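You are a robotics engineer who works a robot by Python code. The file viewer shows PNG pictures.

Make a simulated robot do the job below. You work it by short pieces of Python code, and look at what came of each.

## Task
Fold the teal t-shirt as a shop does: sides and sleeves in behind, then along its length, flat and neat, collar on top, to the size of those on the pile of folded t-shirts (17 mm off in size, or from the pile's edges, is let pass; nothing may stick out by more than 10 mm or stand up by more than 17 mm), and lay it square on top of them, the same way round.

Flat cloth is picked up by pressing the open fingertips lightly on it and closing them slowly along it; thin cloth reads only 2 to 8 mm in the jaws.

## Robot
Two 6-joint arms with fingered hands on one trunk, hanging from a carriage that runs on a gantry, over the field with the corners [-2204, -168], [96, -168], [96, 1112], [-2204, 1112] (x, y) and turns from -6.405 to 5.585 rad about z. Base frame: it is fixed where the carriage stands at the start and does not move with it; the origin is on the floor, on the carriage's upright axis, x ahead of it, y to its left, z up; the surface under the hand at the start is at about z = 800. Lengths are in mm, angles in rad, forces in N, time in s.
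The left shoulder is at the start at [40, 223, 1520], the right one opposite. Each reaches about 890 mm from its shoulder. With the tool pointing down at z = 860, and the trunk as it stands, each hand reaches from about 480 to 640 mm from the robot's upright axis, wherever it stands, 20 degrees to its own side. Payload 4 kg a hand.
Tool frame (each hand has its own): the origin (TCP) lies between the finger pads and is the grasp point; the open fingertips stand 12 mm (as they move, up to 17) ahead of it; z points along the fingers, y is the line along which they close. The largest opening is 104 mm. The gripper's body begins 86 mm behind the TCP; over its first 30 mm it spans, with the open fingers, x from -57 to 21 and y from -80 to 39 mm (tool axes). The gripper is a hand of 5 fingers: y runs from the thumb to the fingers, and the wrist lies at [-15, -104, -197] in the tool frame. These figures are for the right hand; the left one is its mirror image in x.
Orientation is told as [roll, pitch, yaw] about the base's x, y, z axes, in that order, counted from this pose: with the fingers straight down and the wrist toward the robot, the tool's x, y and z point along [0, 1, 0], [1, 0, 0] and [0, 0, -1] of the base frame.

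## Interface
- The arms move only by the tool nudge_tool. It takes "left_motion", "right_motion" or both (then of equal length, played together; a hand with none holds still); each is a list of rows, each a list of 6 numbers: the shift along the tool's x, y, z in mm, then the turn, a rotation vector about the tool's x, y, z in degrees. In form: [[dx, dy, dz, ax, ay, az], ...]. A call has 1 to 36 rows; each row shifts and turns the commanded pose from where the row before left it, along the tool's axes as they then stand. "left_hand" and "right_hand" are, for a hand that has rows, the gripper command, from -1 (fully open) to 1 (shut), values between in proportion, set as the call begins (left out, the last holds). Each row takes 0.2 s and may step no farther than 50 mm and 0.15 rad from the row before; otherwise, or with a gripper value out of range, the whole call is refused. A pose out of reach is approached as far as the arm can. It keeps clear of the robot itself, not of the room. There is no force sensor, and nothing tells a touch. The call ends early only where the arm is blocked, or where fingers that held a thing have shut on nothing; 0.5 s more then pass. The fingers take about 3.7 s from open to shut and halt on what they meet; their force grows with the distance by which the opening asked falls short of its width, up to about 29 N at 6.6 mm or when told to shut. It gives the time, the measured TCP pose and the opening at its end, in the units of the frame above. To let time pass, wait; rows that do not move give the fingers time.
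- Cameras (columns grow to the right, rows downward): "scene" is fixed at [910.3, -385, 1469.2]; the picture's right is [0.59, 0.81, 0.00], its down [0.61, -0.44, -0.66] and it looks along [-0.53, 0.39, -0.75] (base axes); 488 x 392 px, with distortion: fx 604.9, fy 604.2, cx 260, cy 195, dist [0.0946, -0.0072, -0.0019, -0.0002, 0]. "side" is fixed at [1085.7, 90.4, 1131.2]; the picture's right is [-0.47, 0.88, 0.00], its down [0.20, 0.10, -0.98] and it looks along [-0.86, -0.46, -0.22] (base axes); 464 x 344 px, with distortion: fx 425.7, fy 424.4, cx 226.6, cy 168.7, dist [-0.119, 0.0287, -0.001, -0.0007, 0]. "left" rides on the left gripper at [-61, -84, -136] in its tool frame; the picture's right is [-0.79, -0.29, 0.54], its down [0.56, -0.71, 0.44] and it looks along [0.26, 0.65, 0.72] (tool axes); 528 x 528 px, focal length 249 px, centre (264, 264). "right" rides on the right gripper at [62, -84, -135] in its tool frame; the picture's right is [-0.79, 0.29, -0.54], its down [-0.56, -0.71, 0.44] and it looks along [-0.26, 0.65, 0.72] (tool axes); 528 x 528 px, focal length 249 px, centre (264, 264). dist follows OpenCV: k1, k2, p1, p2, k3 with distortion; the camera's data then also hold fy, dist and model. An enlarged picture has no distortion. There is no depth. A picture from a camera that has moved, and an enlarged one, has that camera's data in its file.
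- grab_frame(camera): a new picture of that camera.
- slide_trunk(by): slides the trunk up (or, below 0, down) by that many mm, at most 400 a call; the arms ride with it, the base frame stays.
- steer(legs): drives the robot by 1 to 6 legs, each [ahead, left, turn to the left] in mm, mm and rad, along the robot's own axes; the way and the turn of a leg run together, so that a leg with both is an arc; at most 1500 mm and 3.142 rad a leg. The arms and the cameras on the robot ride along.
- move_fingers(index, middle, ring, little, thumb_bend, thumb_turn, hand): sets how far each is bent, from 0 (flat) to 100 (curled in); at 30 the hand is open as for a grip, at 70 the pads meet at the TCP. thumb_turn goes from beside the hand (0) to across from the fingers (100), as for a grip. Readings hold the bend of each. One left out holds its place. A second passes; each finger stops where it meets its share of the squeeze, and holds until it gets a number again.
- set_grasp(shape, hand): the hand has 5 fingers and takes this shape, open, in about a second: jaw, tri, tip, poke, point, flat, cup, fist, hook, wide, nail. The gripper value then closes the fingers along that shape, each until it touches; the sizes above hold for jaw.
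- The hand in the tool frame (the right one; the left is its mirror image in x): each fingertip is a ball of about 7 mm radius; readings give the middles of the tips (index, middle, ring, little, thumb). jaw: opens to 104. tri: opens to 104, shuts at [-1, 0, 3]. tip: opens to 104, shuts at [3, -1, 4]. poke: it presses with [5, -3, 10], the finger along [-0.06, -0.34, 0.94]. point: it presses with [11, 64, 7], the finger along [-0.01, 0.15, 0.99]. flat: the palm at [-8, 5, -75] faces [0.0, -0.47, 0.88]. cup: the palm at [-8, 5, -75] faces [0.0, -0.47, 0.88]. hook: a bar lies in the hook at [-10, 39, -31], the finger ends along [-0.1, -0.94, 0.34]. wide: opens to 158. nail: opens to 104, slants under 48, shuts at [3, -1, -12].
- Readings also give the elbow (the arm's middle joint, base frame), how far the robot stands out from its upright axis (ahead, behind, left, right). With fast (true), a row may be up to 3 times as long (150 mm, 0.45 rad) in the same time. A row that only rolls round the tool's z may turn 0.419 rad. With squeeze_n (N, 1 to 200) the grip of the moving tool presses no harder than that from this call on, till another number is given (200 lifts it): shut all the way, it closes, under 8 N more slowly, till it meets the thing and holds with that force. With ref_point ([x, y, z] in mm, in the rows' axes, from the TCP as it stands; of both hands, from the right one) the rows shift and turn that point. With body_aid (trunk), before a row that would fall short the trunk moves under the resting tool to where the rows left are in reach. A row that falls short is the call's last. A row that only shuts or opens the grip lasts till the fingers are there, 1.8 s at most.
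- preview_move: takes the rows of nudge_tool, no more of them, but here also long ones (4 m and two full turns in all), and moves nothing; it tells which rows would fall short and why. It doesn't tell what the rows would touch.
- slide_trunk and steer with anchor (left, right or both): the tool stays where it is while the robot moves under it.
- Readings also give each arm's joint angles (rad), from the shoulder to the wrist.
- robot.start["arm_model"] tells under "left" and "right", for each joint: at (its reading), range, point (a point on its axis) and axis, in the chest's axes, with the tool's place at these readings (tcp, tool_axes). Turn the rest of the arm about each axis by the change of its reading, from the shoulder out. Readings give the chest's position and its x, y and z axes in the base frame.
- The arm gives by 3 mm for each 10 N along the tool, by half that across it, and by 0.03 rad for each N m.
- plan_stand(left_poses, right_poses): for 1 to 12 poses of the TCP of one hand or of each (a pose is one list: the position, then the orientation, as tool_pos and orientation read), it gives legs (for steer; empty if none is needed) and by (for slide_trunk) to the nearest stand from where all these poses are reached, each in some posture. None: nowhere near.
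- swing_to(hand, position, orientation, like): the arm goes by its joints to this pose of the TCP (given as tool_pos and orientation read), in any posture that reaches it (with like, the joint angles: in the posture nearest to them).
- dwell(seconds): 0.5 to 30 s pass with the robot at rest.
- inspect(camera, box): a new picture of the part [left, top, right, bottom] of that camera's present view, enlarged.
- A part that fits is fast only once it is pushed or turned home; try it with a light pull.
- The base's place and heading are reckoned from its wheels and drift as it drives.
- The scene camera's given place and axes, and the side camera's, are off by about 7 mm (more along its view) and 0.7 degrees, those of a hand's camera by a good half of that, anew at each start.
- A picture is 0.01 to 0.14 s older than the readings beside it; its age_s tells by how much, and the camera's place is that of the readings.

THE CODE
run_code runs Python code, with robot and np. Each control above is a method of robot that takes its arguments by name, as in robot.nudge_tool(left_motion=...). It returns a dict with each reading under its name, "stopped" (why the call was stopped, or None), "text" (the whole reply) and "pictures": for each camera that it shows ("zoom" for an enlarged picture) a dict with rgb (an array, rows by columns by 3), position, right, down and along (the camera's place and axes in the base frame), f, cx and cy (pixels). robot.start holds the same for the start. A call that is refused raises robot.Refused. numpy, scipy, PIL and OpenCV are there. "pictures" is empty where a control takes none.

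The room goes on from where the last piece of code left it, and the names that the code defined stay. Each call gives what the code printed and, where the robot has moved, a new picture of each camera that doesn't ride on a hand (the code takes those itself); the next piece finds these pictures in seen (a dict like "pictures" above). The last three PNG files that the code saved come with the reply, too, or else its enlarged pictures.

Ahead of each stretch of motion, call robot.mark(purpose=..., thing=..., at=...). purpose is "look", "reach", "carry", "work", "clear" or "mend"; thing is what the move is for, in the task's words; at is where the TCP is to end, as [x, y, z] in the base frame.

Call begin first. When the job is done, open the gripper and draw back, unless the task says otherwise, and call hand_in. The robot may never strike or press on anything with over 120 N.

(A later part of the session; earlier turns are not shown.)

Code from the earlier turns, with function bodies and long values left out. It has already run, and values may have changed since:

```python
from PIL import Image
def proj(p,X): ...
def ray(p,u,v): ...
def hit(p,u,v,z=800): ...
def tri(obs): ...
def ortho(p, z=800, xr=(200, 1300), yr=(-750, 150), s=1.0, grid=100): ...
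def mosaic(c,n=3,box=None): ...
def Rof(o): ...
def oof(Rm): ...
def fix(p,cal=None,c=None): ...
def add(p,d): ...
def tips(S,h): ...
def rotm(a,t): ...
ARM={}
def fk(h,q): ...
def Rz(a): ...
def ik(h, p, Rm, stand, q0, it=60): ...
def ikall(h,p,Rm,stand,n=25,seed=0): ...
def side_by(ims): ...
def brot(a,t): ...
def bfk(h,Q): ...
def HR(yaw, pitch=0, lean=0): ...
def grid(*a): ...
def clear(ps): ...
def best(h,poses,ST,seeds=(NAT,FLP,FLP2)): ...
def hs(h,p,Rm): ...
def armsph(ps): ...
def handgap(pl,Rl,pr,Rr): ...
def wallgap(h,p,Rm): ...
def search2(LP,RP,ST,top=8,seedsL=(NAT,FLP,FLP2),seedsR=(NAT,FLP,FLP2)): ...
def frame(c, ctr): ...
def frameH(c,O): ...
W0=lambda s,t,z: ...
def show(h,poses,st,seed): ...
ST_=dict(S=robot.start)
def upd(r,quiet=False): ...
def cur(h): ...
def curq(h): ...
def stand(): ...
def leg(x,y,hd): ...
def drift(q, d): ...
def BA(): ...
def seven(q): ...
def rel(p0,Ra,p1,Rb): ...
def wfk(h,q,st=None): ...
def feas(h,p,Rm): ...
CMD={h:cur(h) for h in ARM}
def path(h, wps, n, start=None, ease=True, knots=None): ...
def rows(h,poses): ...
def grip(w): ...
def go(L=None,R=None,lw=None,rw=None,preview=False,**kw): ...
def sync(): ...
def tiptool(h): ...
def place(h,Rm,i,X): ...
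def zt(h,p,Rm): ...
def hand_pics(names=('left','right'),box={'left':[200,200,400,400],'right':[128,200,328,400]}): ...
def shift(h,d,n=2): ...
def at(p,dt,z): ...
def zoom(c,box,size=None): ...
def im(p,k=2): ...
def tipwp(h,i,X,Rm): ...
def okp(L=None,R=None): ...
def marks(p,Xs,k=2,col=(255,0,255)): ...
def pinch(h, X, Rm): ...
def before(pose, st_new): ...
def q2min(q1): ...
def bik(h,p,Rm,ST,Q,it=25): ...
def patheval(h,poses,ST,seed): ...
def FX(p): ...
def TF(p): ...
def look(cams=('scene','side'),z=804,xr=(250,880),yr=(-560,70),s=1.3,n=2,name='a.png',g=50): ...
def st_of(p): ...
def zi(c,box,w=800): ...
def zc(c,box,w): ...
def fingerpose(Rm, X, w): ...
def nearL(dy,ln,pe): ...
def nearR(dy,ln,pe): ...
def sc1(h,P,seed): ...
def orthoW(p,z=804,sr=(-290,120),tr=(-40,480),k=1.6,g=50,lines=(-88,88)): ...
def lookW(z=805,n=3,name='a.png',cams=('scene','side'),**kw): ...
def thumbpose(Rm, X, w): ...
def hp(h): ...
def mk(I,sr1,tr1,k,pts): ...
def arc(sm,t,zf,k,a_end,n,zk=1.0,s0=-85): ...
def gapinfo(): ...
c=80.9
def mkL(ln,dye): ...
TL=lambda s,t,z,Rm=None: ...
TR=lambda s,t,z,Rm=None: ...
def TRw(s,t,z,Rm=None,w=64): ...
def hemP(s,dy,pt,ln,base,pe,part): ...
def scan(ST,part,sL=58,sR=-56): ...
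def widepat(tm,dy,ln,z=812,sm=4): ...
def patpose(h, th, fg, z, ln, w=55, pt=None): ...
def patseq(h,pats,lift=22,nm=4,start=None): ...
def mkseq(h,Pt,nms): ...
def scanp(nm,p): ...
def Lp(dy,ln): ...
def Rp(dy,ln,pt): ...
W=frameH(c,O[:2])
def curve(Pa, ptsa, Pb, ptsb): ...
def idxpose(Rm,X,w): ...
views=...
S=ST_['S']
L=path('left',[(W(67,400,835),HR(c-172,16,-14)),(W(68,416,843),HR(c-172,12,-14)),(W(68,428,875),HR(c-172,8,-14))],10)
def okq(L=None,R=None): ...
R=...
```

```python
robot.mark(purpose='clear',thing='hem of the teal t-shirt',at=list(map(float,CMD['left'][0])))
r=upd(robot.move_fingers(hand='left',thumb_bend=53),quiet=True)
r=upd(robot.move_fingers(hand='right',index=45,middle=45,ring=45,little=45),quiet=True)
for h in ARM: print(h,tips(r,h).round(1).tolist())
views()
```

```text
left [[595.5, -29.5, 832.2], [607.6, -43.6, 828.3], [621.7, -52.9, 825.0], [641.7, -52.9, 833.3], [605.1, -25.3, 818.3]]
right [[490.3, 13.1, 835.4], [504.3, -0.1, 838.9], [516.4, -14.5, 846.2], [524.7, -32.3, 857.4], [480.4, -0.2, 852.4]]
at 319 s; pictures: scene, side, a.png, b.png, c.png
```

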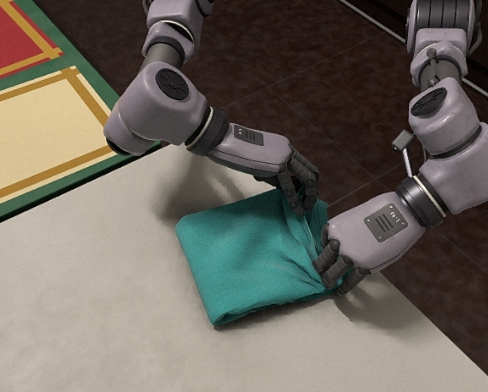

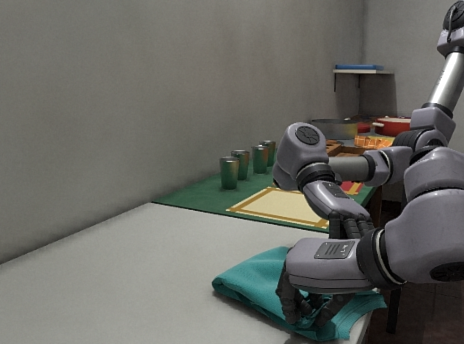

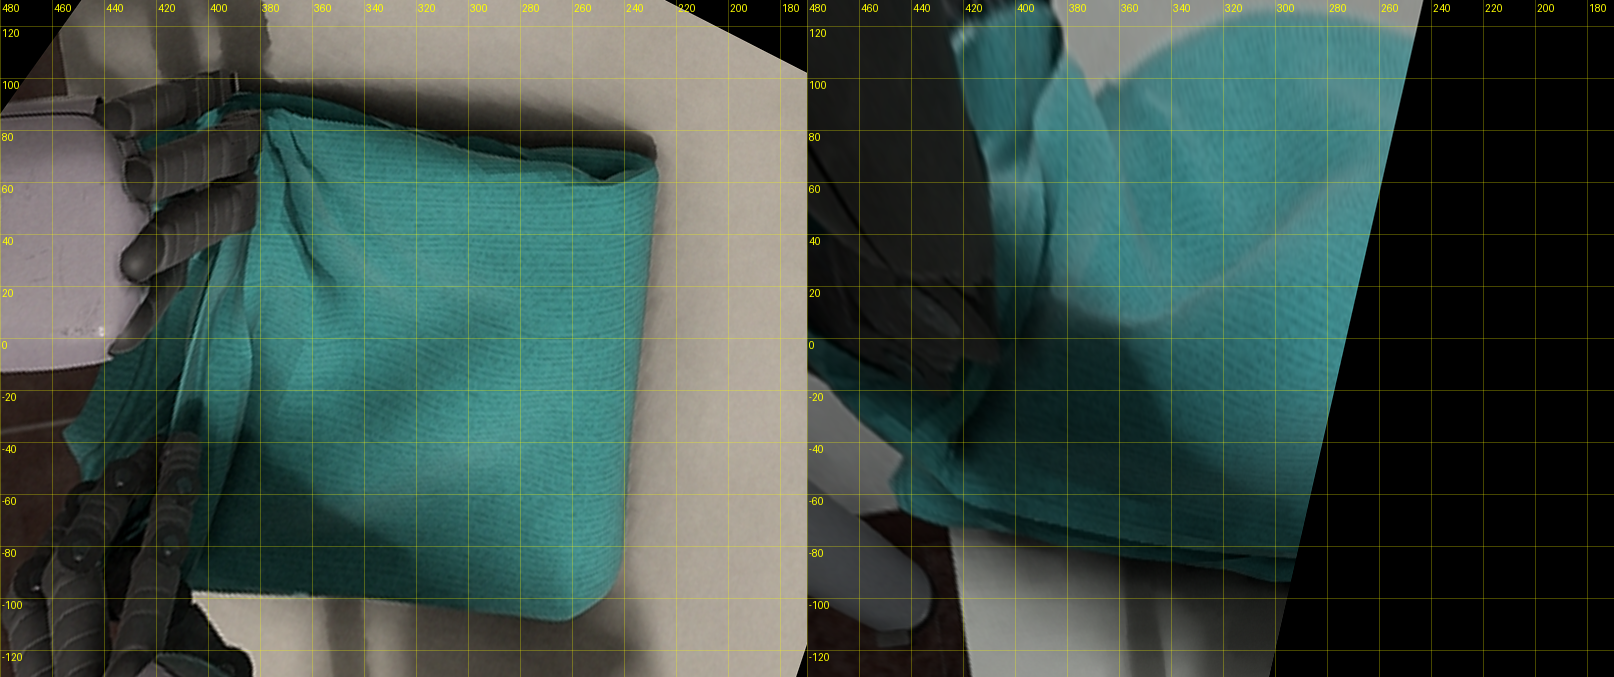

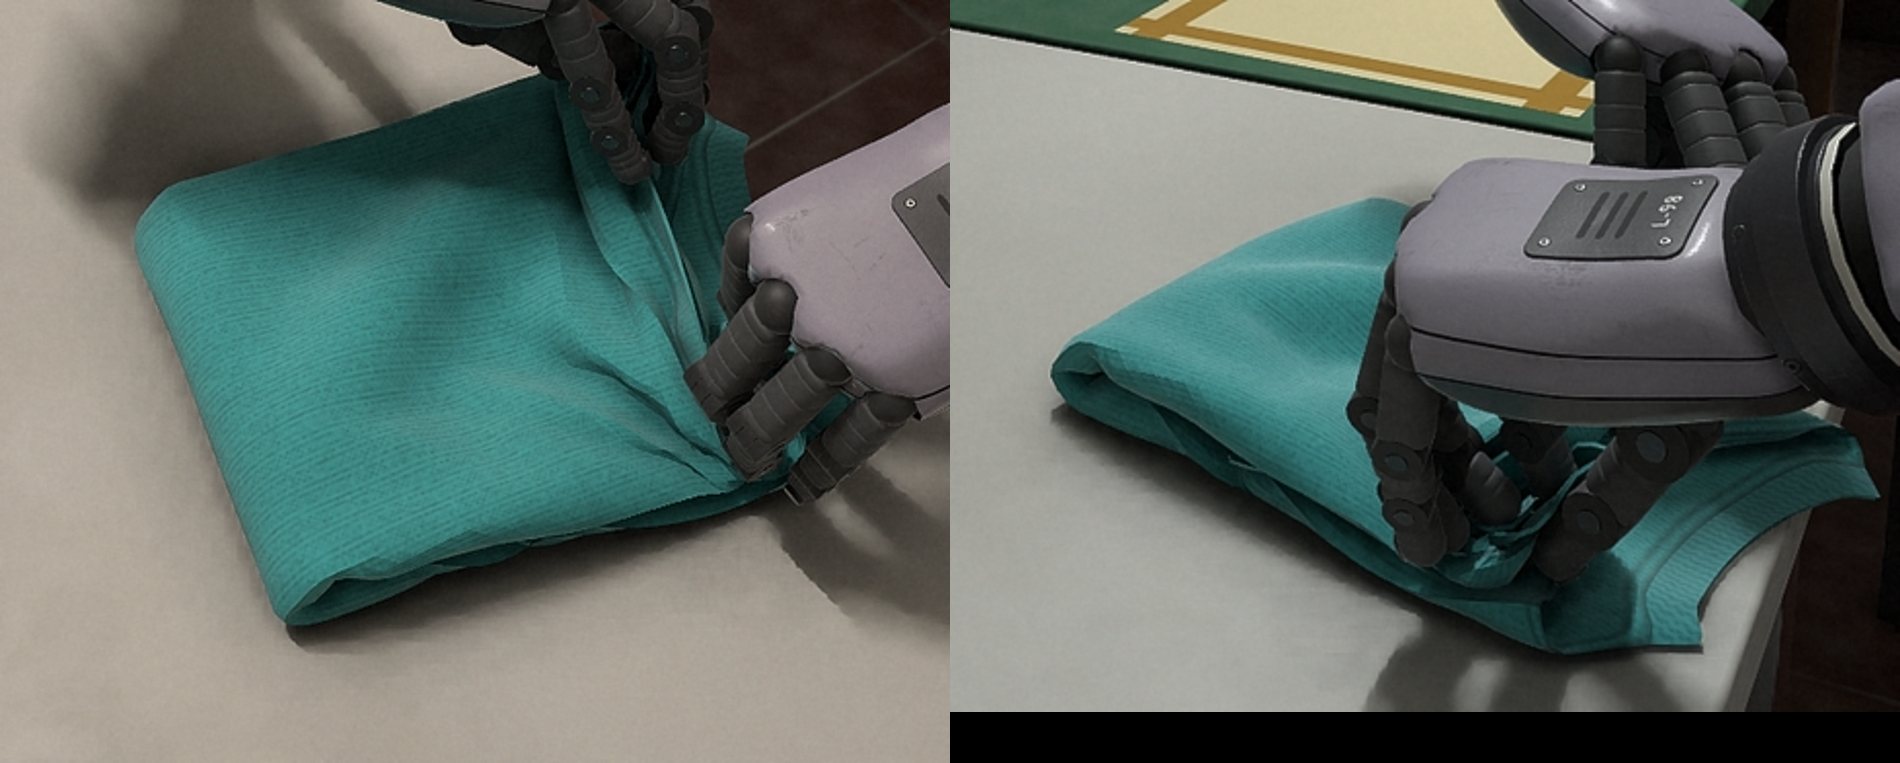

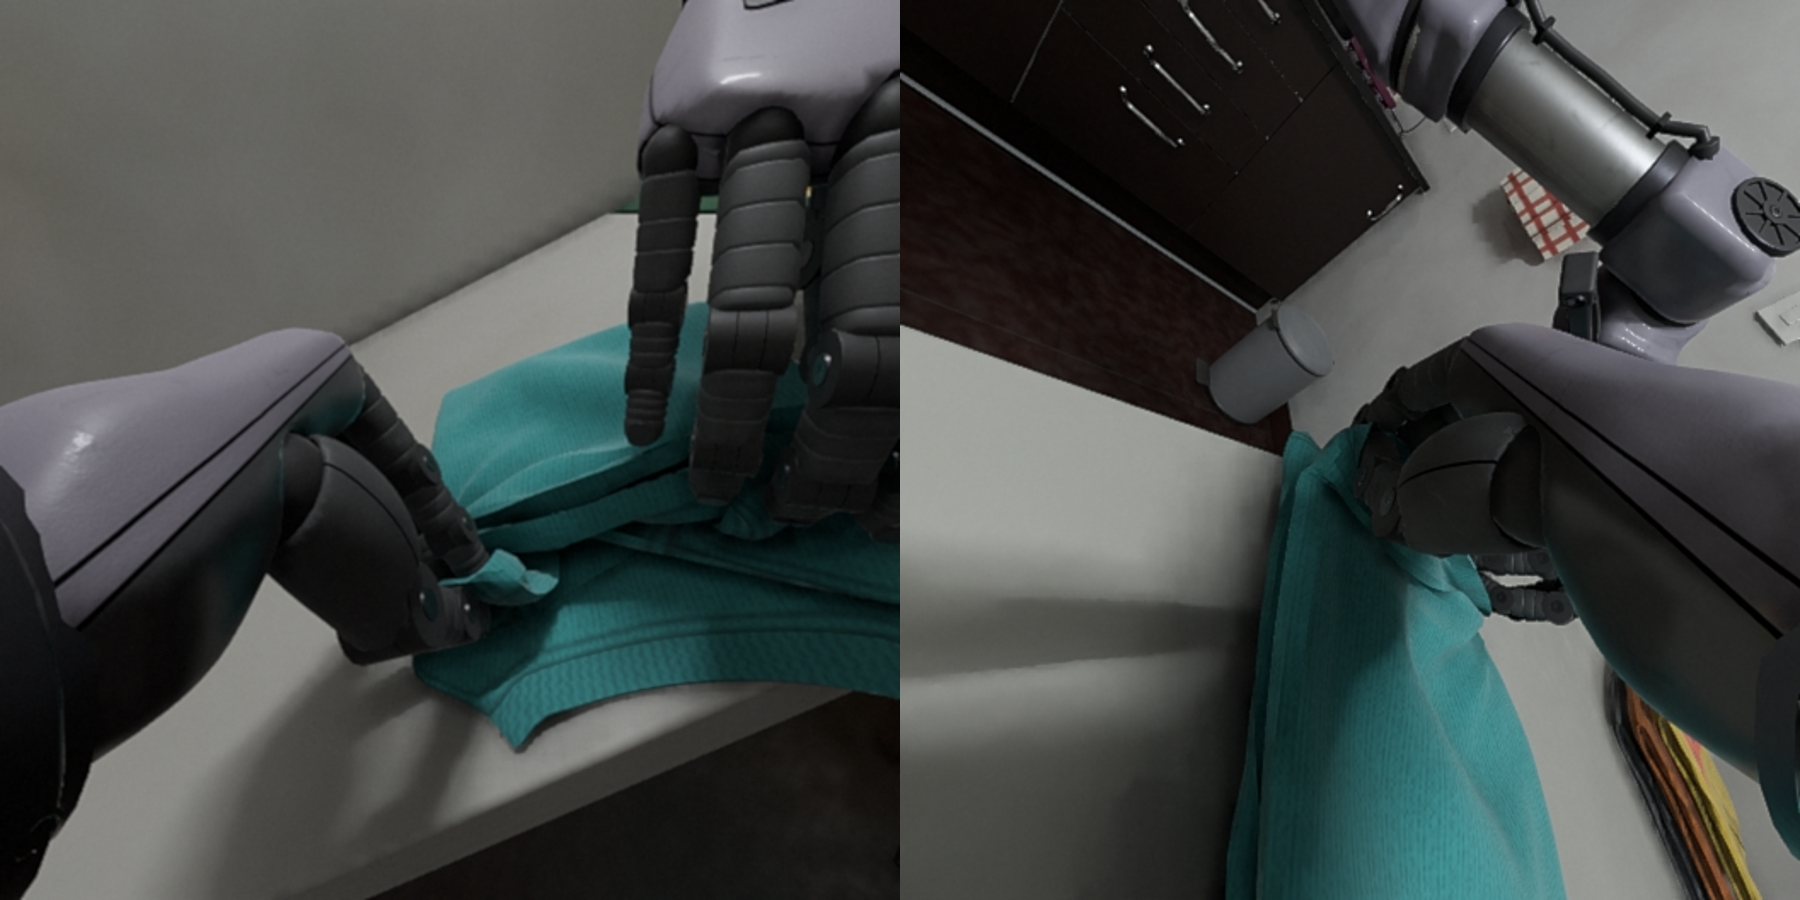

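```python
S=ST_['S']; print(S['left_bend'],S['right_bend'],S['left_grip_width'],S['right_grip_width'])
for h in ARM: print(h,np.round(tiptool(h),1).tolist())
gapinfo()
def toW(P):
    P=np.asarray(P,float); O=W(0,0,0); return np.stack([(P-O)@(W(1,0,0)-O),(P-O)@(W(0,1,0)-O),P[...,2]],-1)
for h in ARM: print(h,toW(tips(S,h)).round(1).tolist())
A=zc('scene',[235,170,355,300],1000); B=zc('left',[230,230,450,400],1000)
side_by([Image.fromarray(A['rgb']),Image.fromarray(B['rgb'])]).save('a.png')
C_=zc('right',[190,220,360,390],900); D_=zc('side',[260,260,400,344],1000)
side_by([Image.fromarray(C_['rgb']),Image.fromarray(D_['rgb'])]).save('b.png')
```

```text
[78.0, 75.0, 72.0, 72.0, 57.0, 100.0] [43.0, 45.0, 50.0, 53.0, 83.0, 100.0] 2.9 9.3
left [[-4.1, -20.3, -6.9], [10.0, -8.4, -2.0], [25.3, -1.0, 0.4], [42.7, 1.3, -12.2], [8.0, -28.9, 2.2]]
right [[9.1, 42.3, 3.9], [-10.1, 38.6, 4.4], [-29.3, 33.7, 0.6], [-48.2, 25.1, -8.4], [6.0, 30.2, -16.3]]
left thumb-index 17.4 thumb-middle 21.0 2.9
right thumb-index 23.7 thumb-middle 27.5 9.3
left [[59.9, 405.3, 832.2], [74.1, 393.3, 828.3], [89.5, 386.4, 825.0], [109.2, 389.5, 833.3], [68.7, 410.9, 818.3]]
right [[-50.7, 430.7, 835.4], [-34.8, 419.9, 838.9], [-20.6, 407.6, 846.2], [-9.5, 391.3, 857.4], [-58.4, 416.0, 852.4]]
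at 319 s; pictures: a.png, b.png
```

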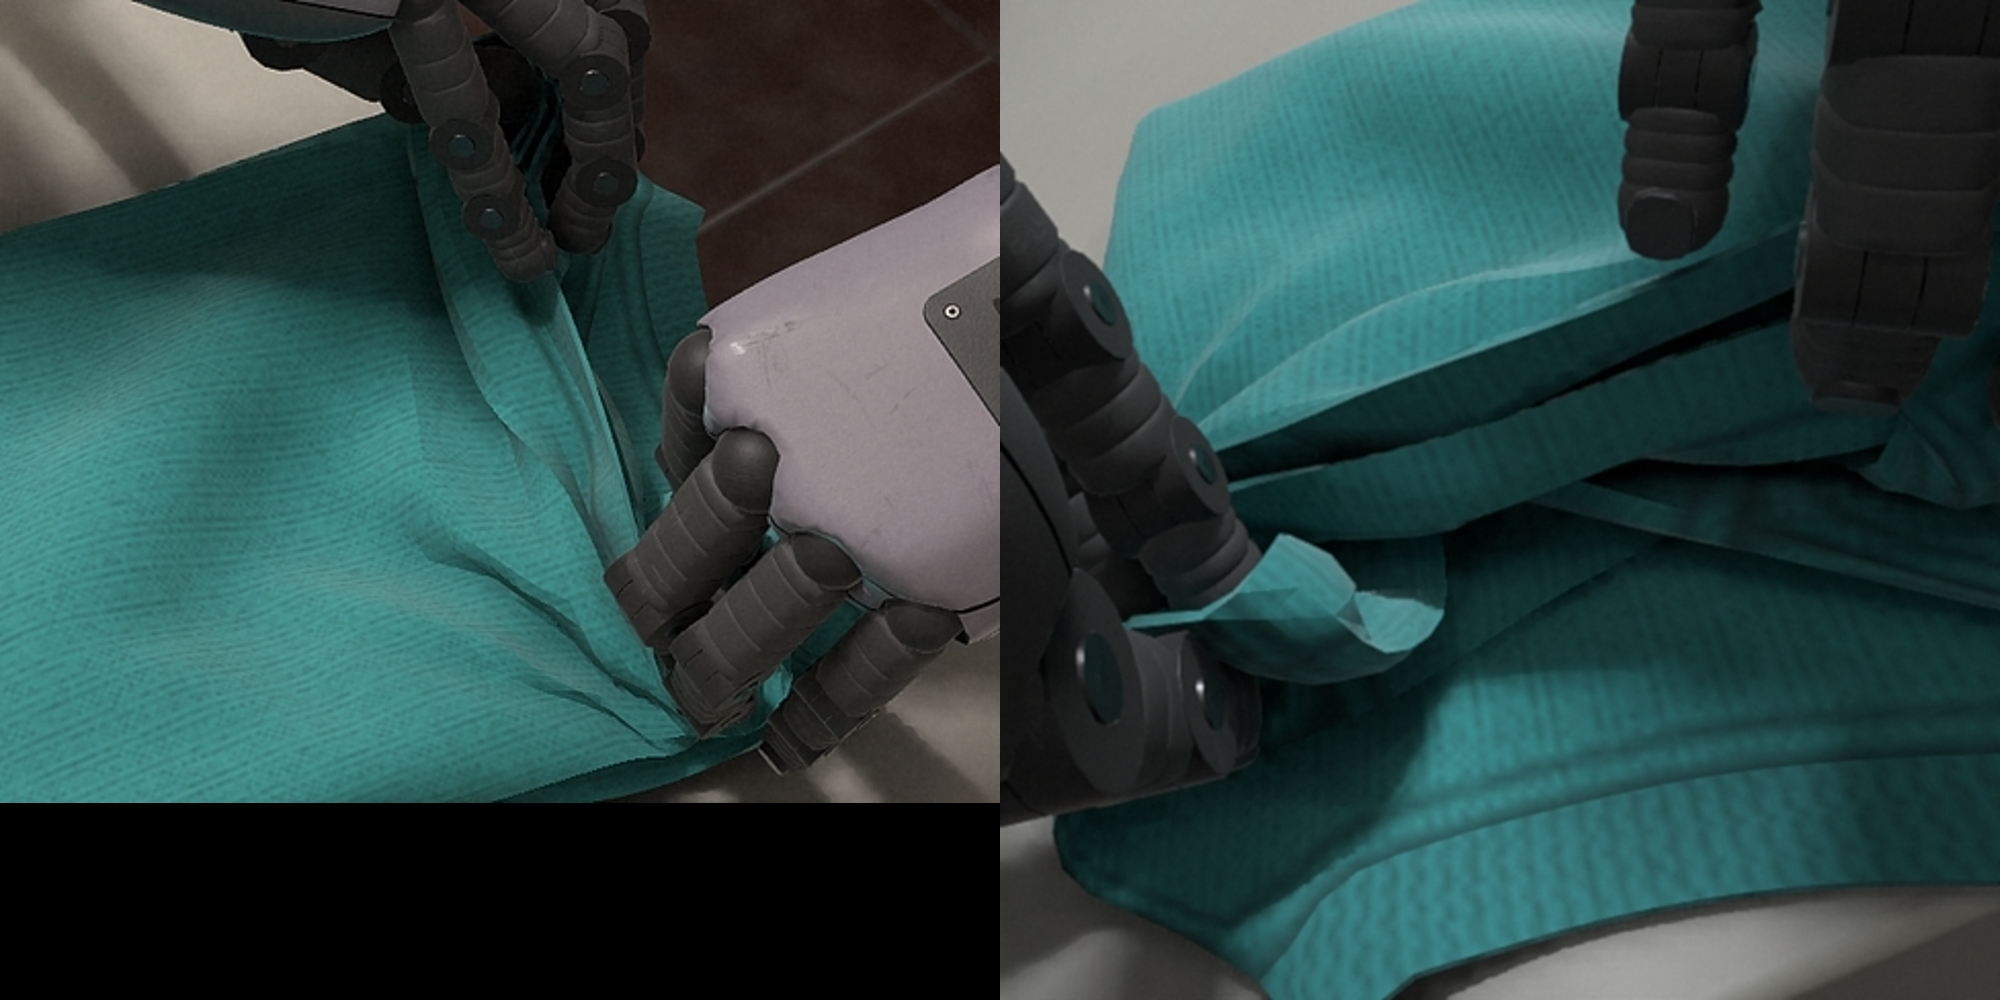

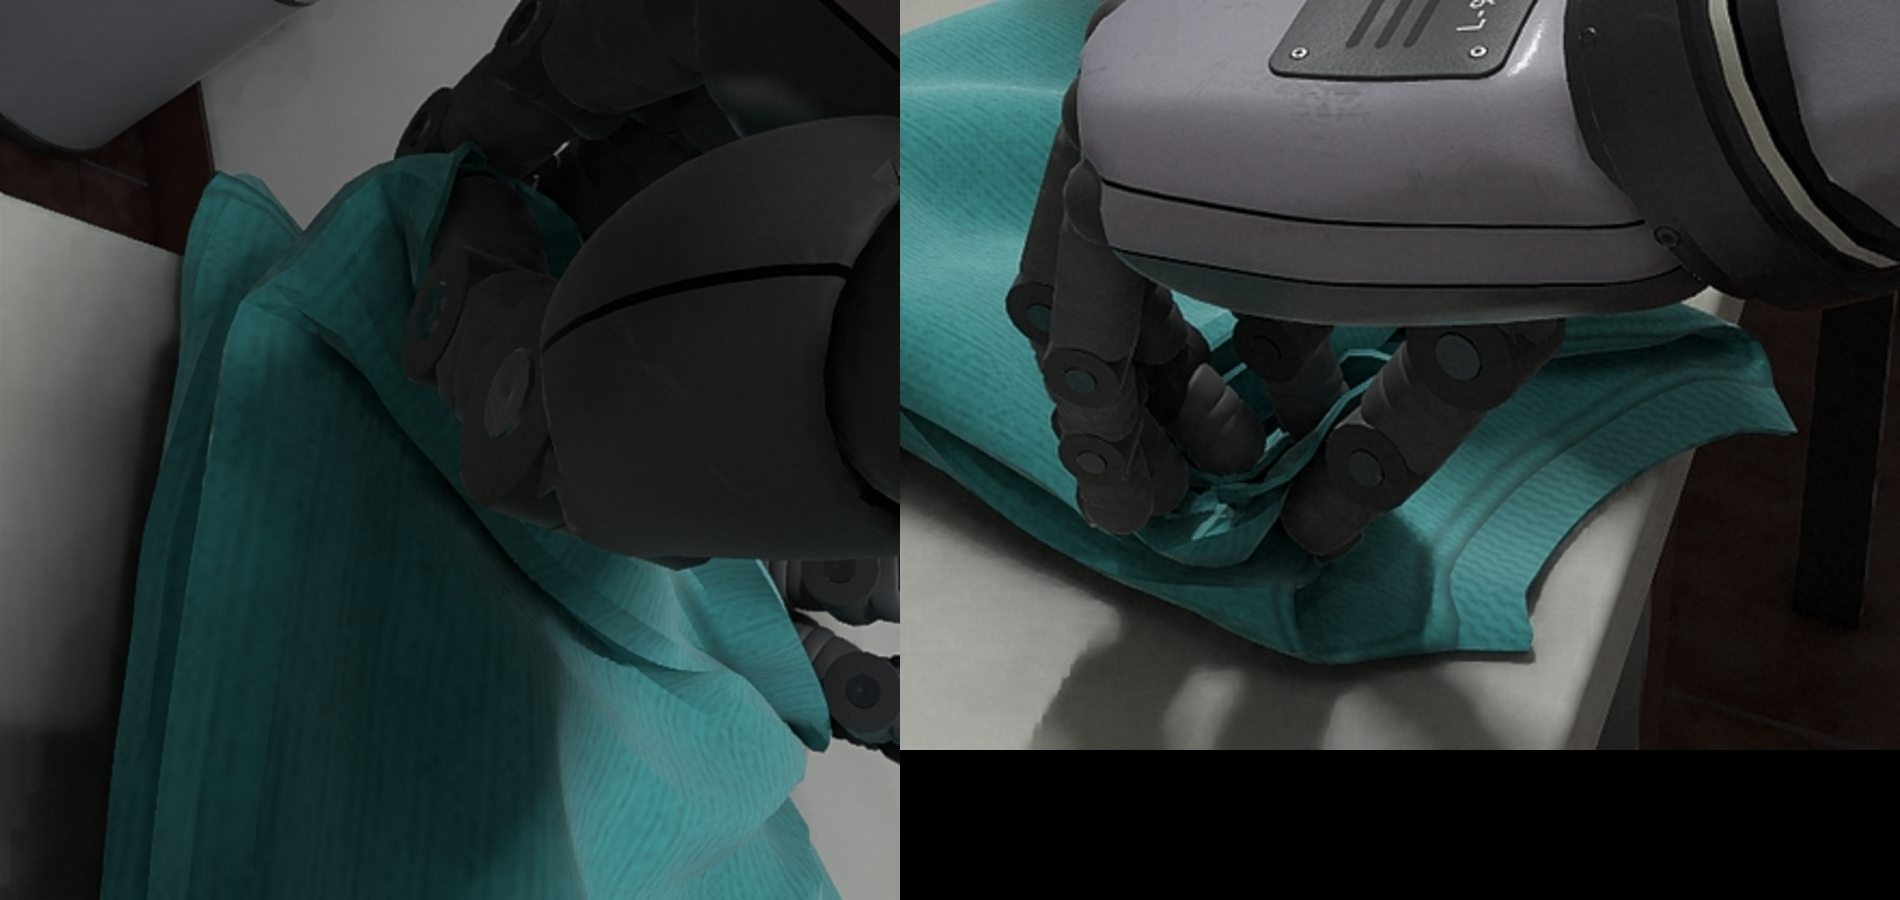

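```python
T=tiptool('left'); X0=CMD['left'][0]+CMD['left'][1]@T[0]
R1=HR(c-172,7,-14); P1=X0+[0,0,3.5]-R1@T[0]
print(toW(P1+T@R1.T).round(1))
L=path('left',[(P1,R1)],3)
if okp(L):
    robot.mark(purpose='clear',thing='hem of the teal t-shirt',at=list(map(float,P1+[0,0,45])))
    go(L)
    r=upd(robot.move_fingers(hand='left',thumb_bend=38,index=74,middle=73),quiet=True)
    r=upd(robot.move_fingers(hand='right',index=28,middle=28,ring=28,little=28,thumb_bend=80),quiet=True)
    print(r['left_bend'],r['right_bend'])
    for h in ARM: print(h,toW(tips(r,h)).round(1).tolist())
    views()
```

```text
[[ 59.7 405.2 835.2]
 [ 73.9 394.2 828.5]
 [ 89.1 388.2 823.4]
 [109.  389.7 831.7]
 [ 68.2 413.5 822.4]]
t 320.1 stopped None base [88.9, 304.4, -0.874] chest [90.8, 304.5, 1250.0] hd -50.12
  left [596.8, -50.2, 829.7] [-13.8  -6.8 -91.2] w 2.9 q [ 0.49  0.04  1.43  0.69 -1.44 -0.58]
  right [476.2, -27.8, 831.7] [-14.9 -13.2  60.8] w 9.3 q [ 0.47 -0.24  1.13 -2.44  1.59  1.28]
   left meas-cmd [-0.4  0.5 -0.3] [ 0.2 -0.2 -0.1] tips [[594.9, -29.1, 834.9], [607.2, -42.1, 828.3], [621.3, -50.5, 823.2], [604.6, -22.1, 822.3]]
[74.0, 73.0, 72.0, 72.0, 43.0, 100.0] [30.0, 28.0, 28.0, 31.0, 83.0, 100.0]
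left [[60.2, 386.6, 832.4], [74.5, 384.5, 829.7], [88.8, 388.5, 823.5], [108.7, 389.9, 831.8], [68.3, 433.1, 819.7]]
right [[-47.4, 446.6, 839.5], [-26.7, 441.9, 846.5], [-10.4, 431.0, 854.1], [3.6, 414.0, 874.3], [-57.4, 397.9, 838.6]]
at 322 s; pictures: scene, side, a.png, b.png, c.png
```

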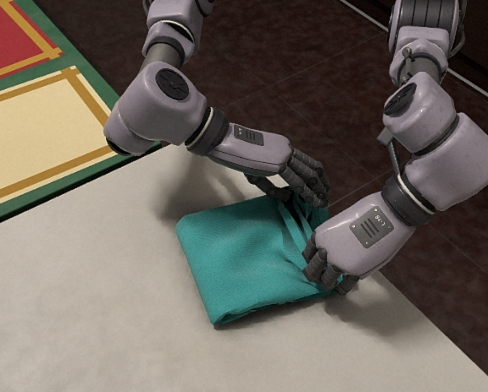

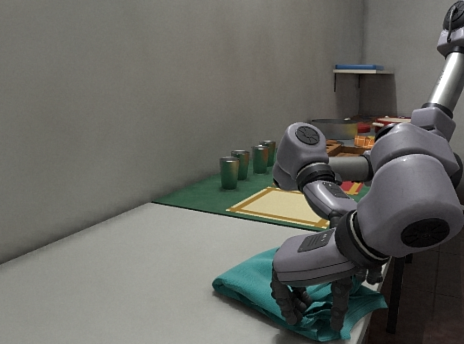

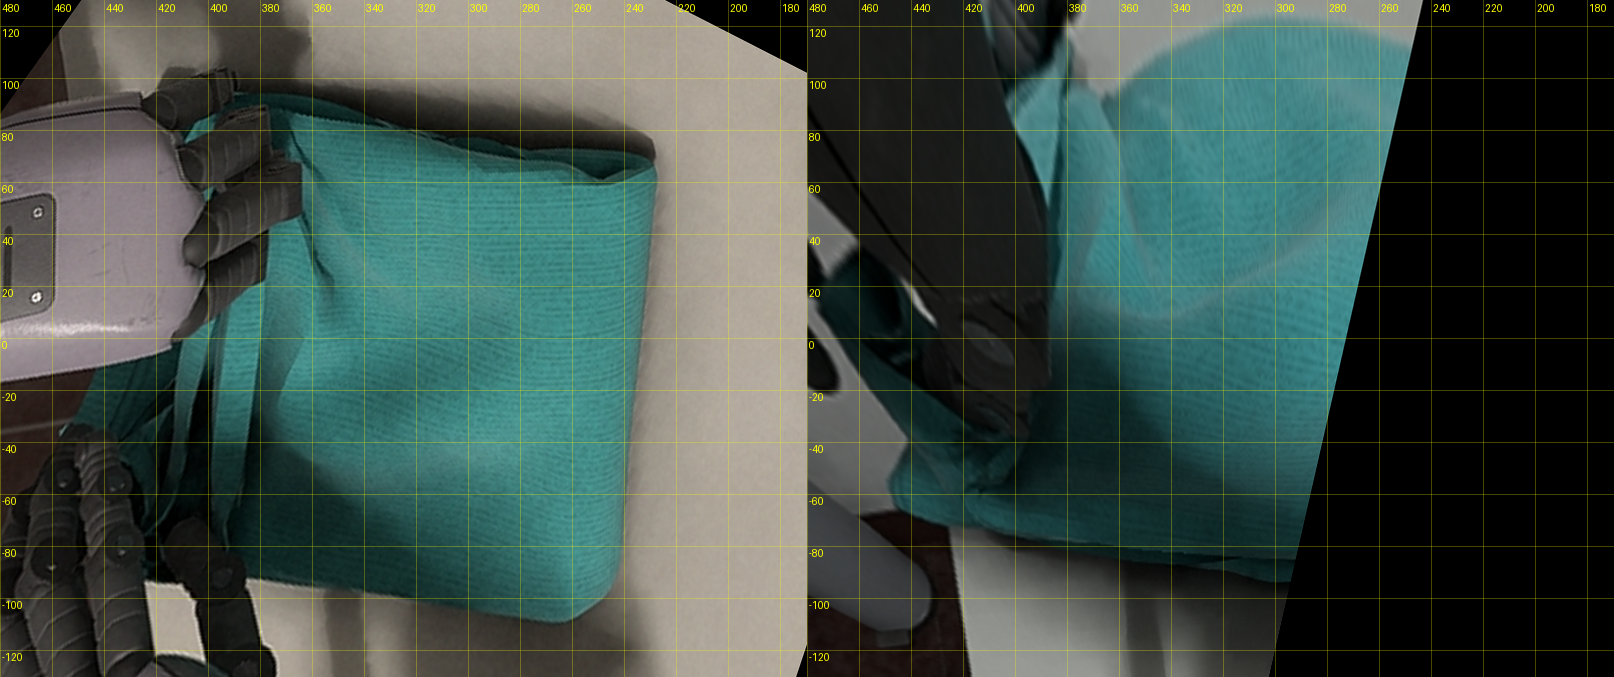

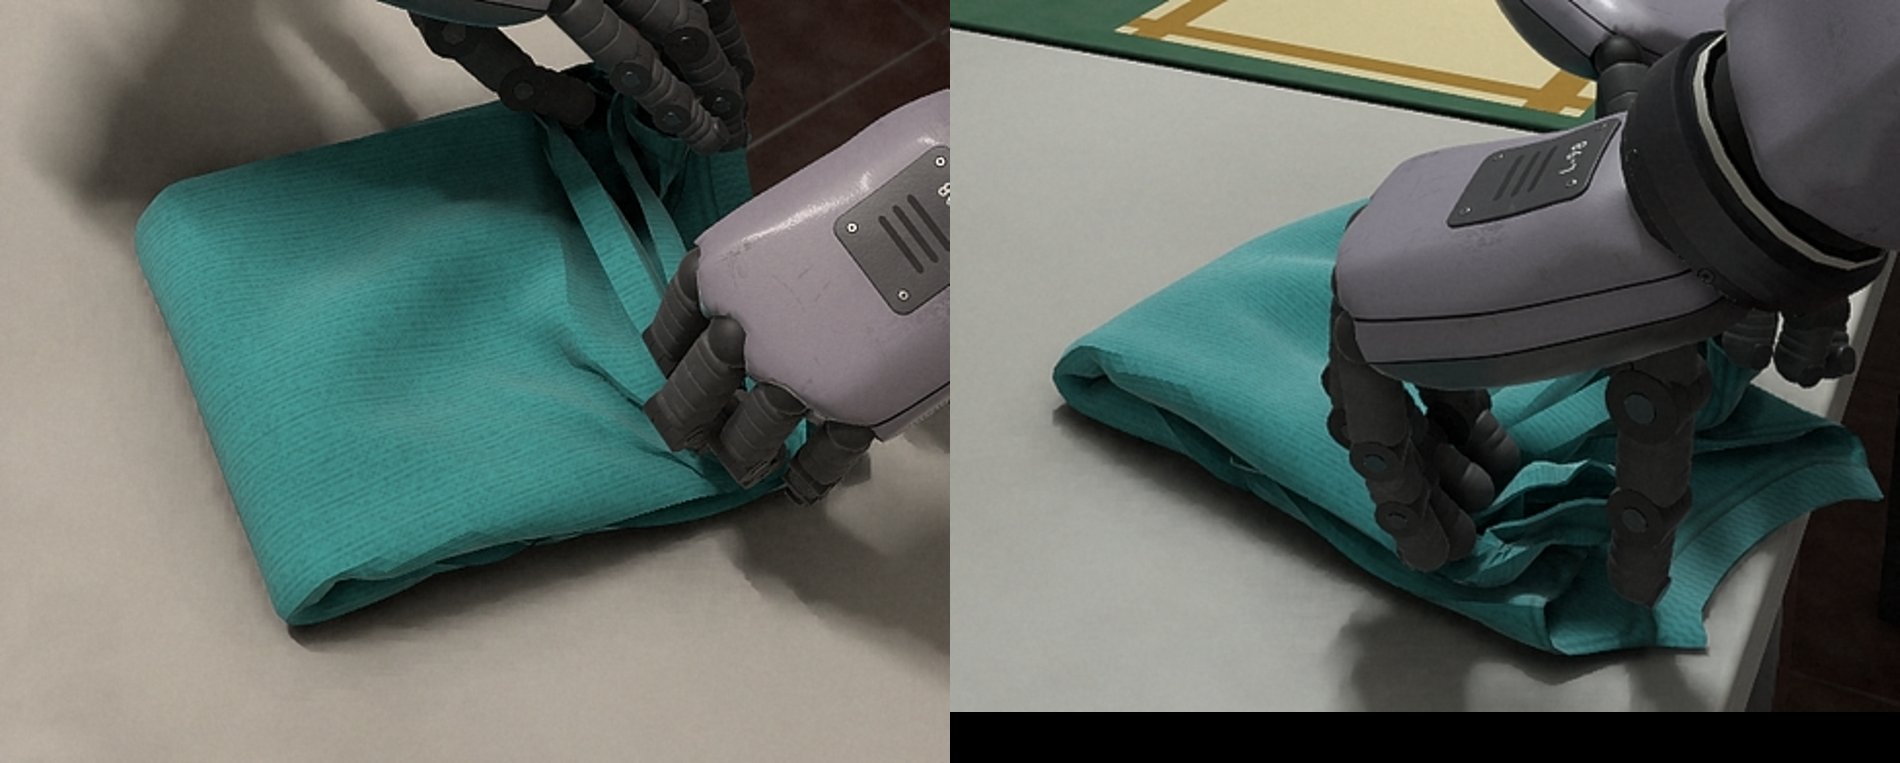

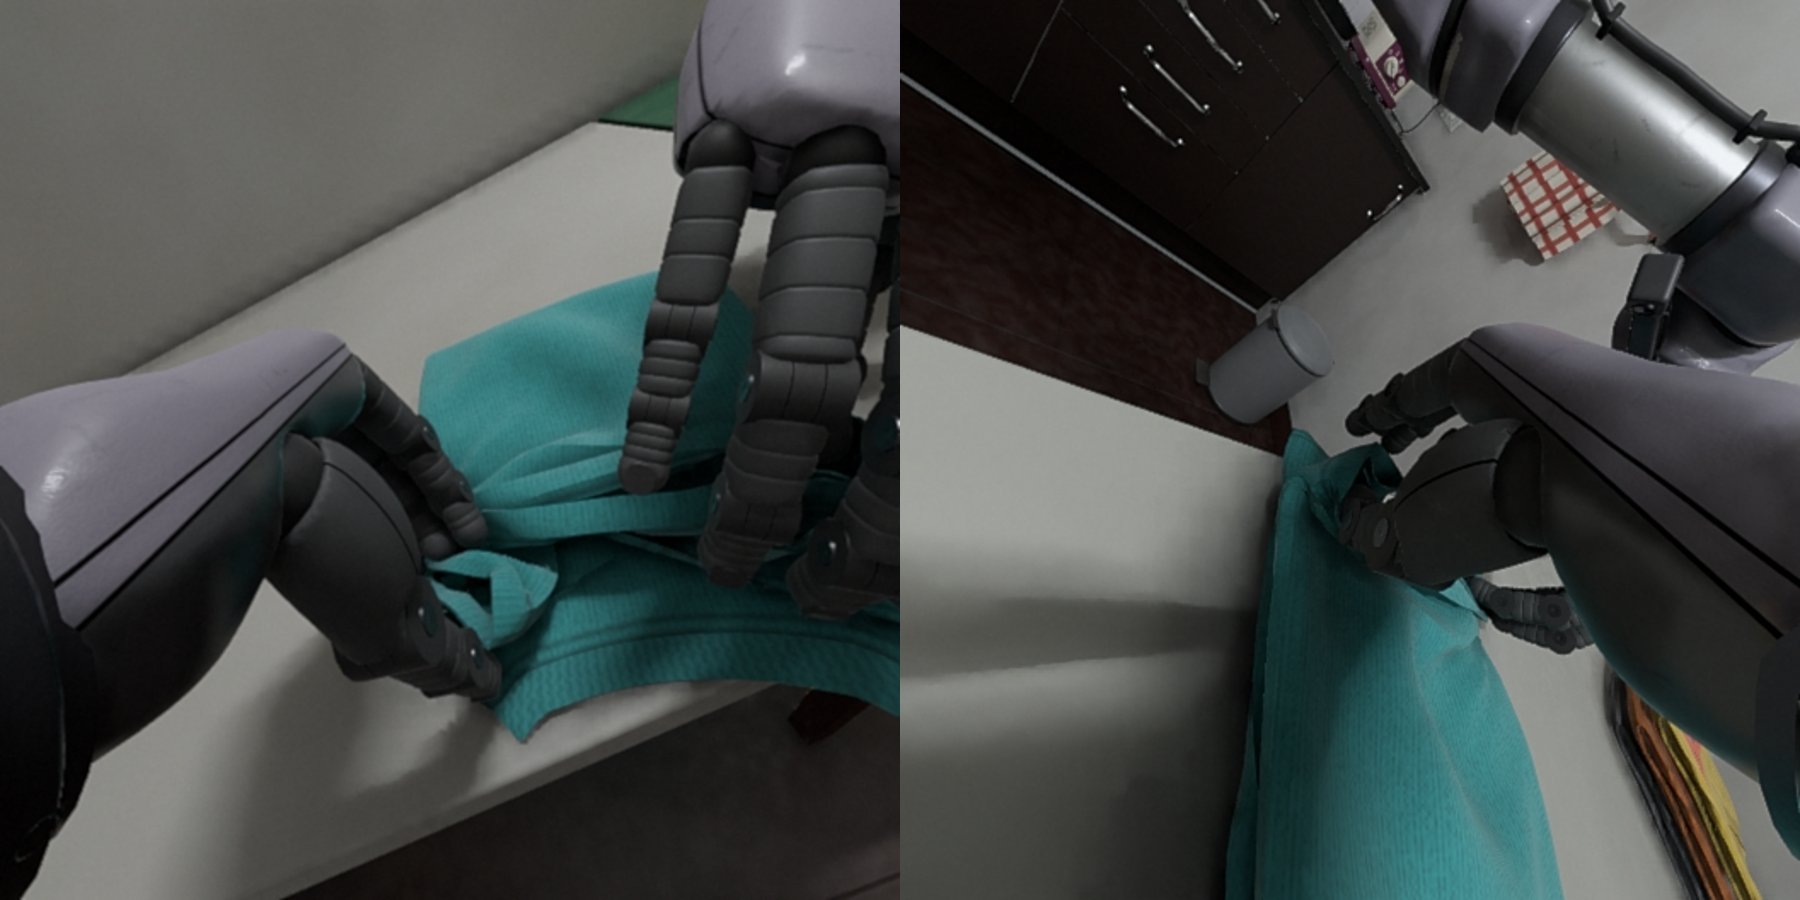

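```python
pl0=toW(CMD['left'][0]); pr0=toW(CMD['right'][0]); print(pl0,pr0)
L=path('left',[(W(*(pl0+[0,14,8])),HR(c-172,7,-14)),(W(*(pl0+[0,28,22])),HR(c-172,7,-14)),(W(*(pl0+[8,36,75])),HR(c-172,8,-12))],10)
f=lambda k:HR(c-20+k*12,13+k*13,-15+k*5)
R=path('right',[(W(*(pr0+[0,11,7])),f(.4)),(W(*(pr0+[-1,22,20])),f(.8)),(W(*(pr0+[-8,28,73])),f(1))],10)
if okp(L,R):
    robot.mark(purpose='clear',thing='hem of the teal t-shirt',at=list(map(float,L[-1][0])))
    go(L,R); views()
```

```text
[ 64.915 384.605 830.003] [-58. 388. 831.]
t 324.9 stopped None base [88.8, 304.5, -0.874] chest [90.6, 304.6, 1250.0] hd -50.12
  left [610.4, -16.8, 905.6] [-11.8  -8.1 -90.8] w 34.6 q [ 0.48  0.14  1.69  0.76 -1.59 -0.44]
  right [472.8, 1.0, 904.5] [-10.  -26.1  72.7] w 34.6 q [ 0.62 -0.25  0.98 -2.23  1.84  1.31]
   left meas-cmd [-0.4 -0.3  0.6] [-0.1 -0.2  0.3] tips [[606.3, -14.4, 907.8], [620.1, -18.6, 905.6], [635.1, -16.9, 899.9], [621.5, 30.1, 894.7]]
   right meas-cmd [-0.1  0.   0.5] [ 0.1 -0.1 -0.2] tips [[479.0, 56.6, 926.1], [500.2, 52.0, 931.7], [518.0, 41.7, 937.1], [472.8, 8.9, 913.5]]
at 325 s; pictures: scene, side, a.png, b.png, c.png
```

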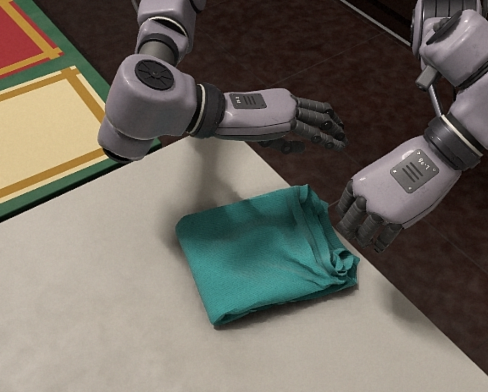

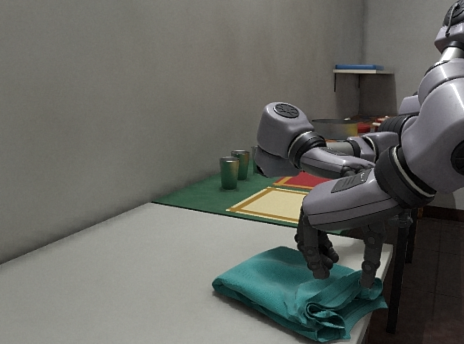

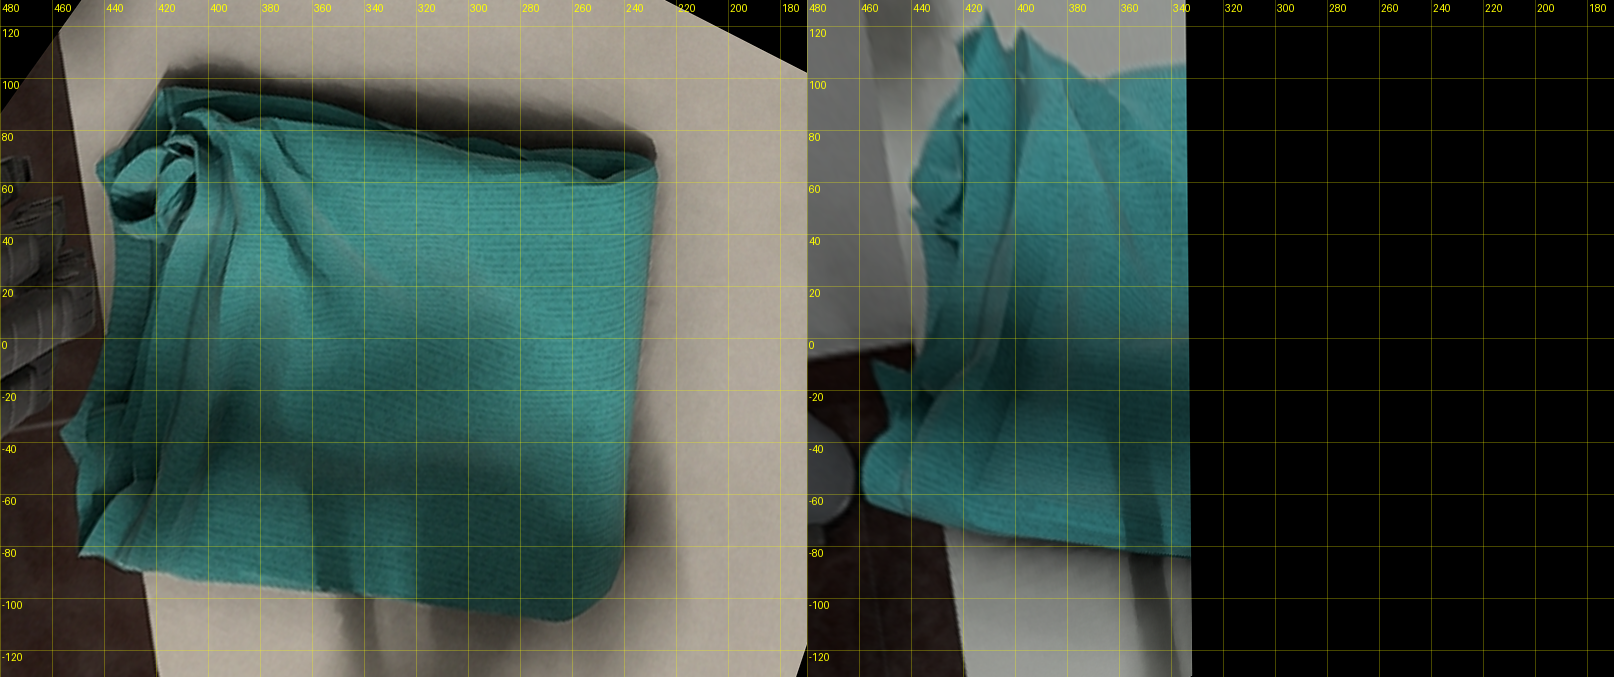

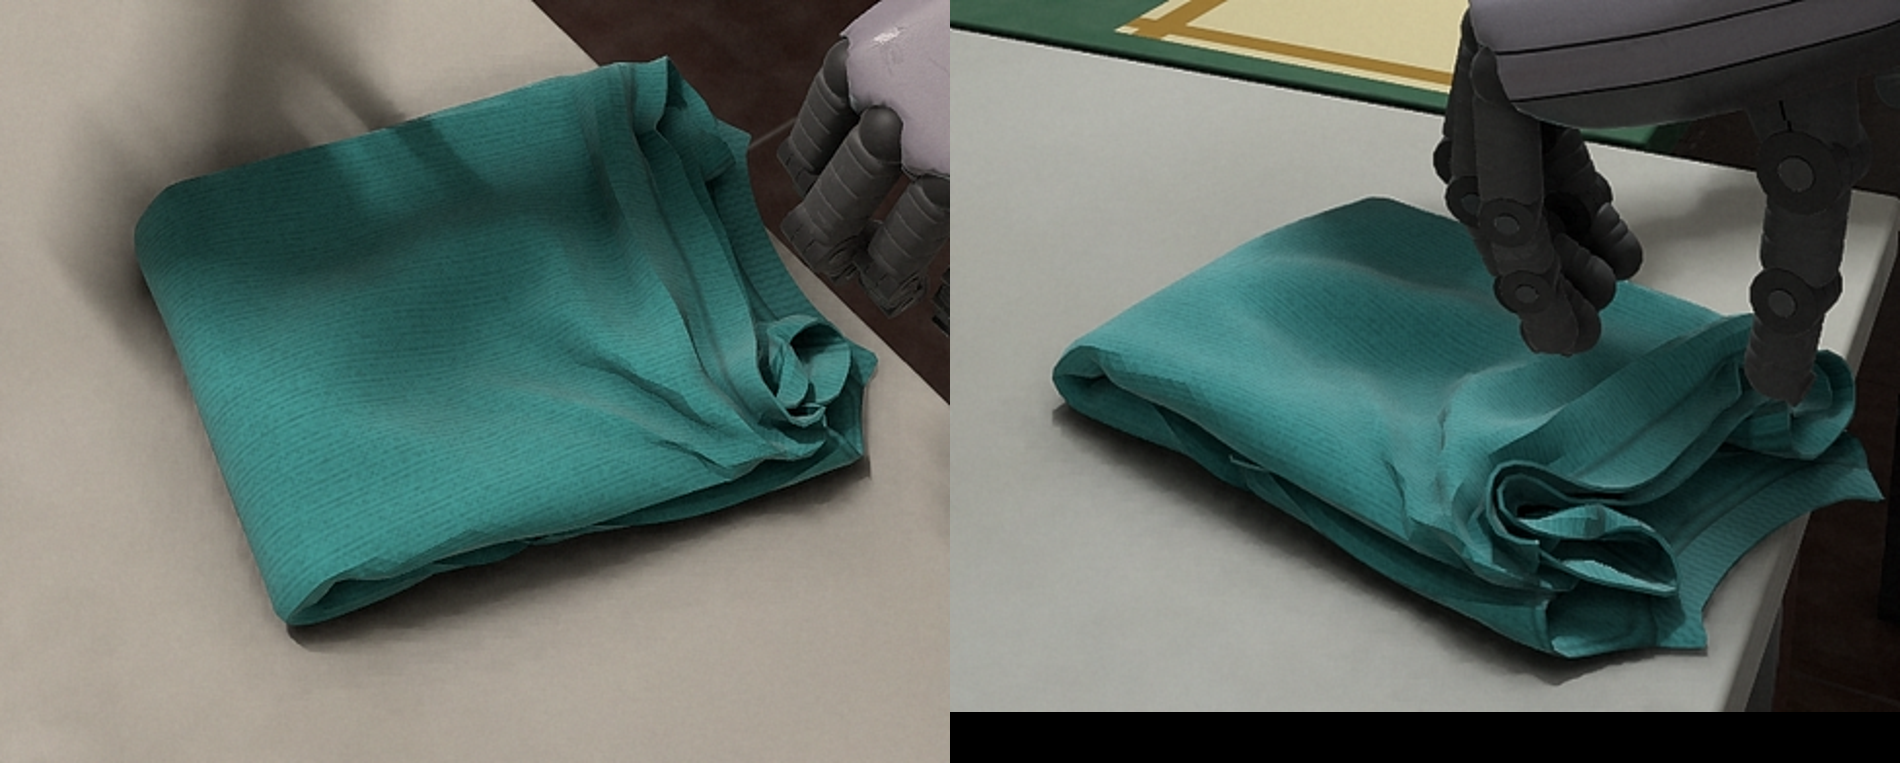

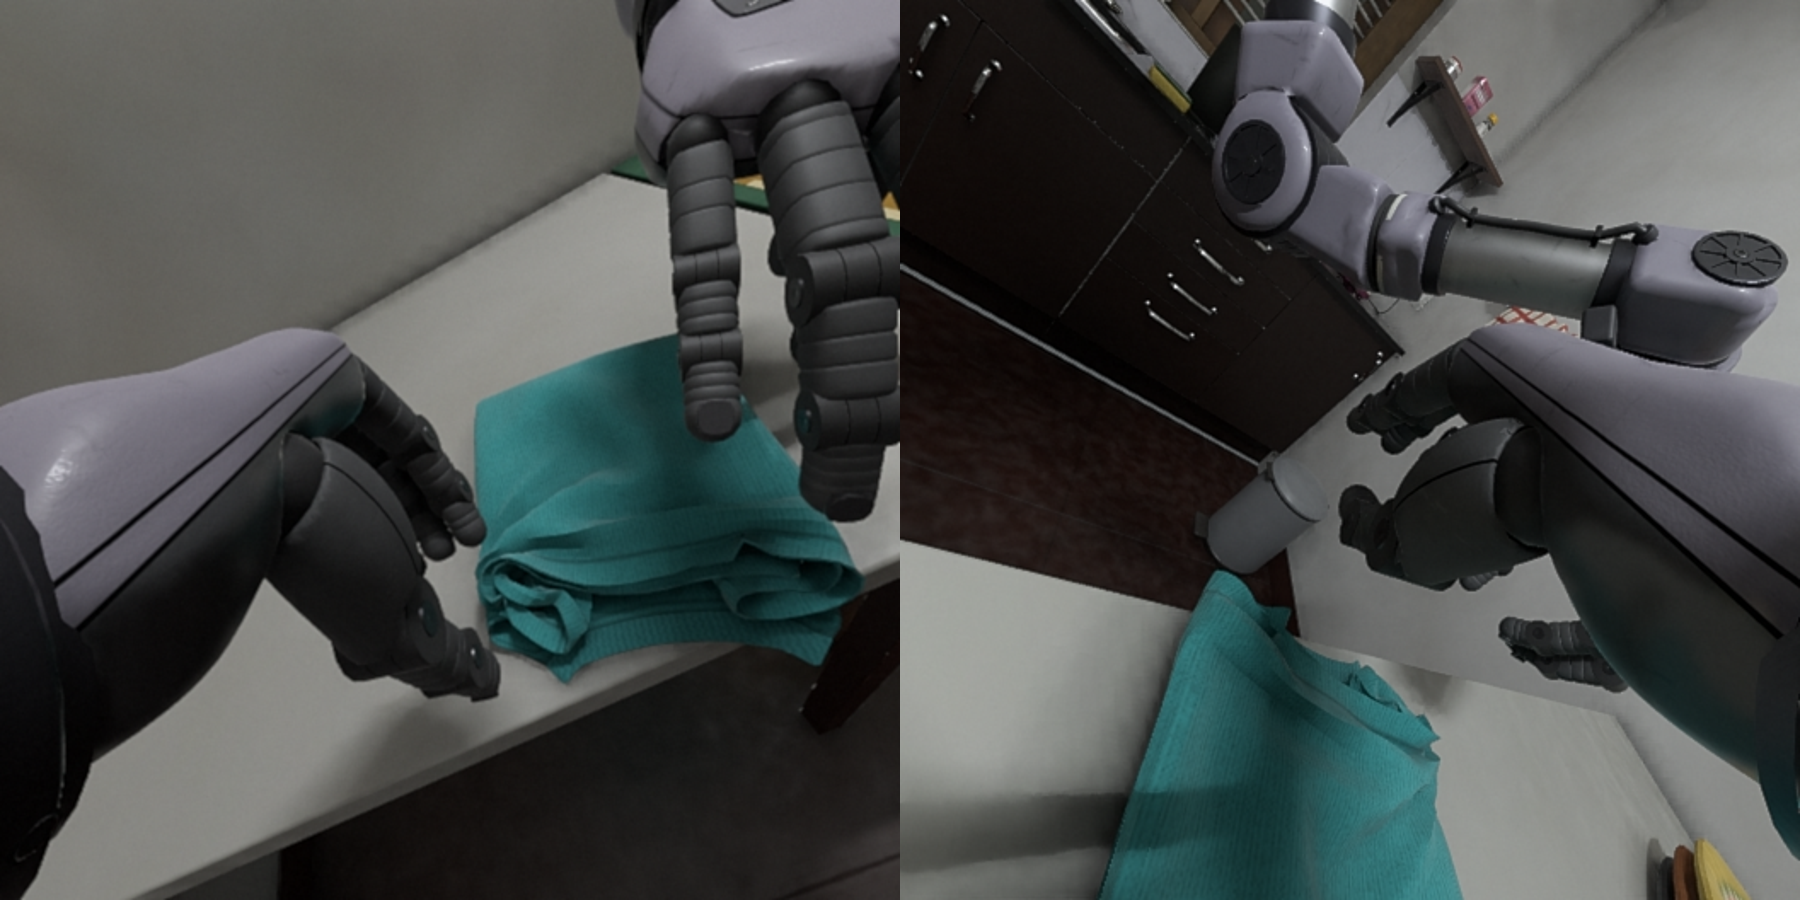

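```python
A=zc('scene',[285,220,375,305],1000); B=zc('left',[270,300,390,410],1000)
side_by([Image.fromarray(A['rgb']),Image.fromarray(B['rgb'])]).save('a.png')
C_=zc('left',[390,290,520,400],1000); D_=zc('side',[280,270,400,344],1000)
side_by([Image.fromarray(C_['rgb']),Image.fromarray(D_['rgb'])]).save('b.png')
E_=zc('right',[150,320,330,528],800); F_=zc('scene',[270,170,350,260],900)
side_by([Image.fromarray(E_['rgb']),Image.fromarray(F_['rgb'])]).save('c.png')
```

```text
at 325 s; pictures: a.png, b.png, c.png
```

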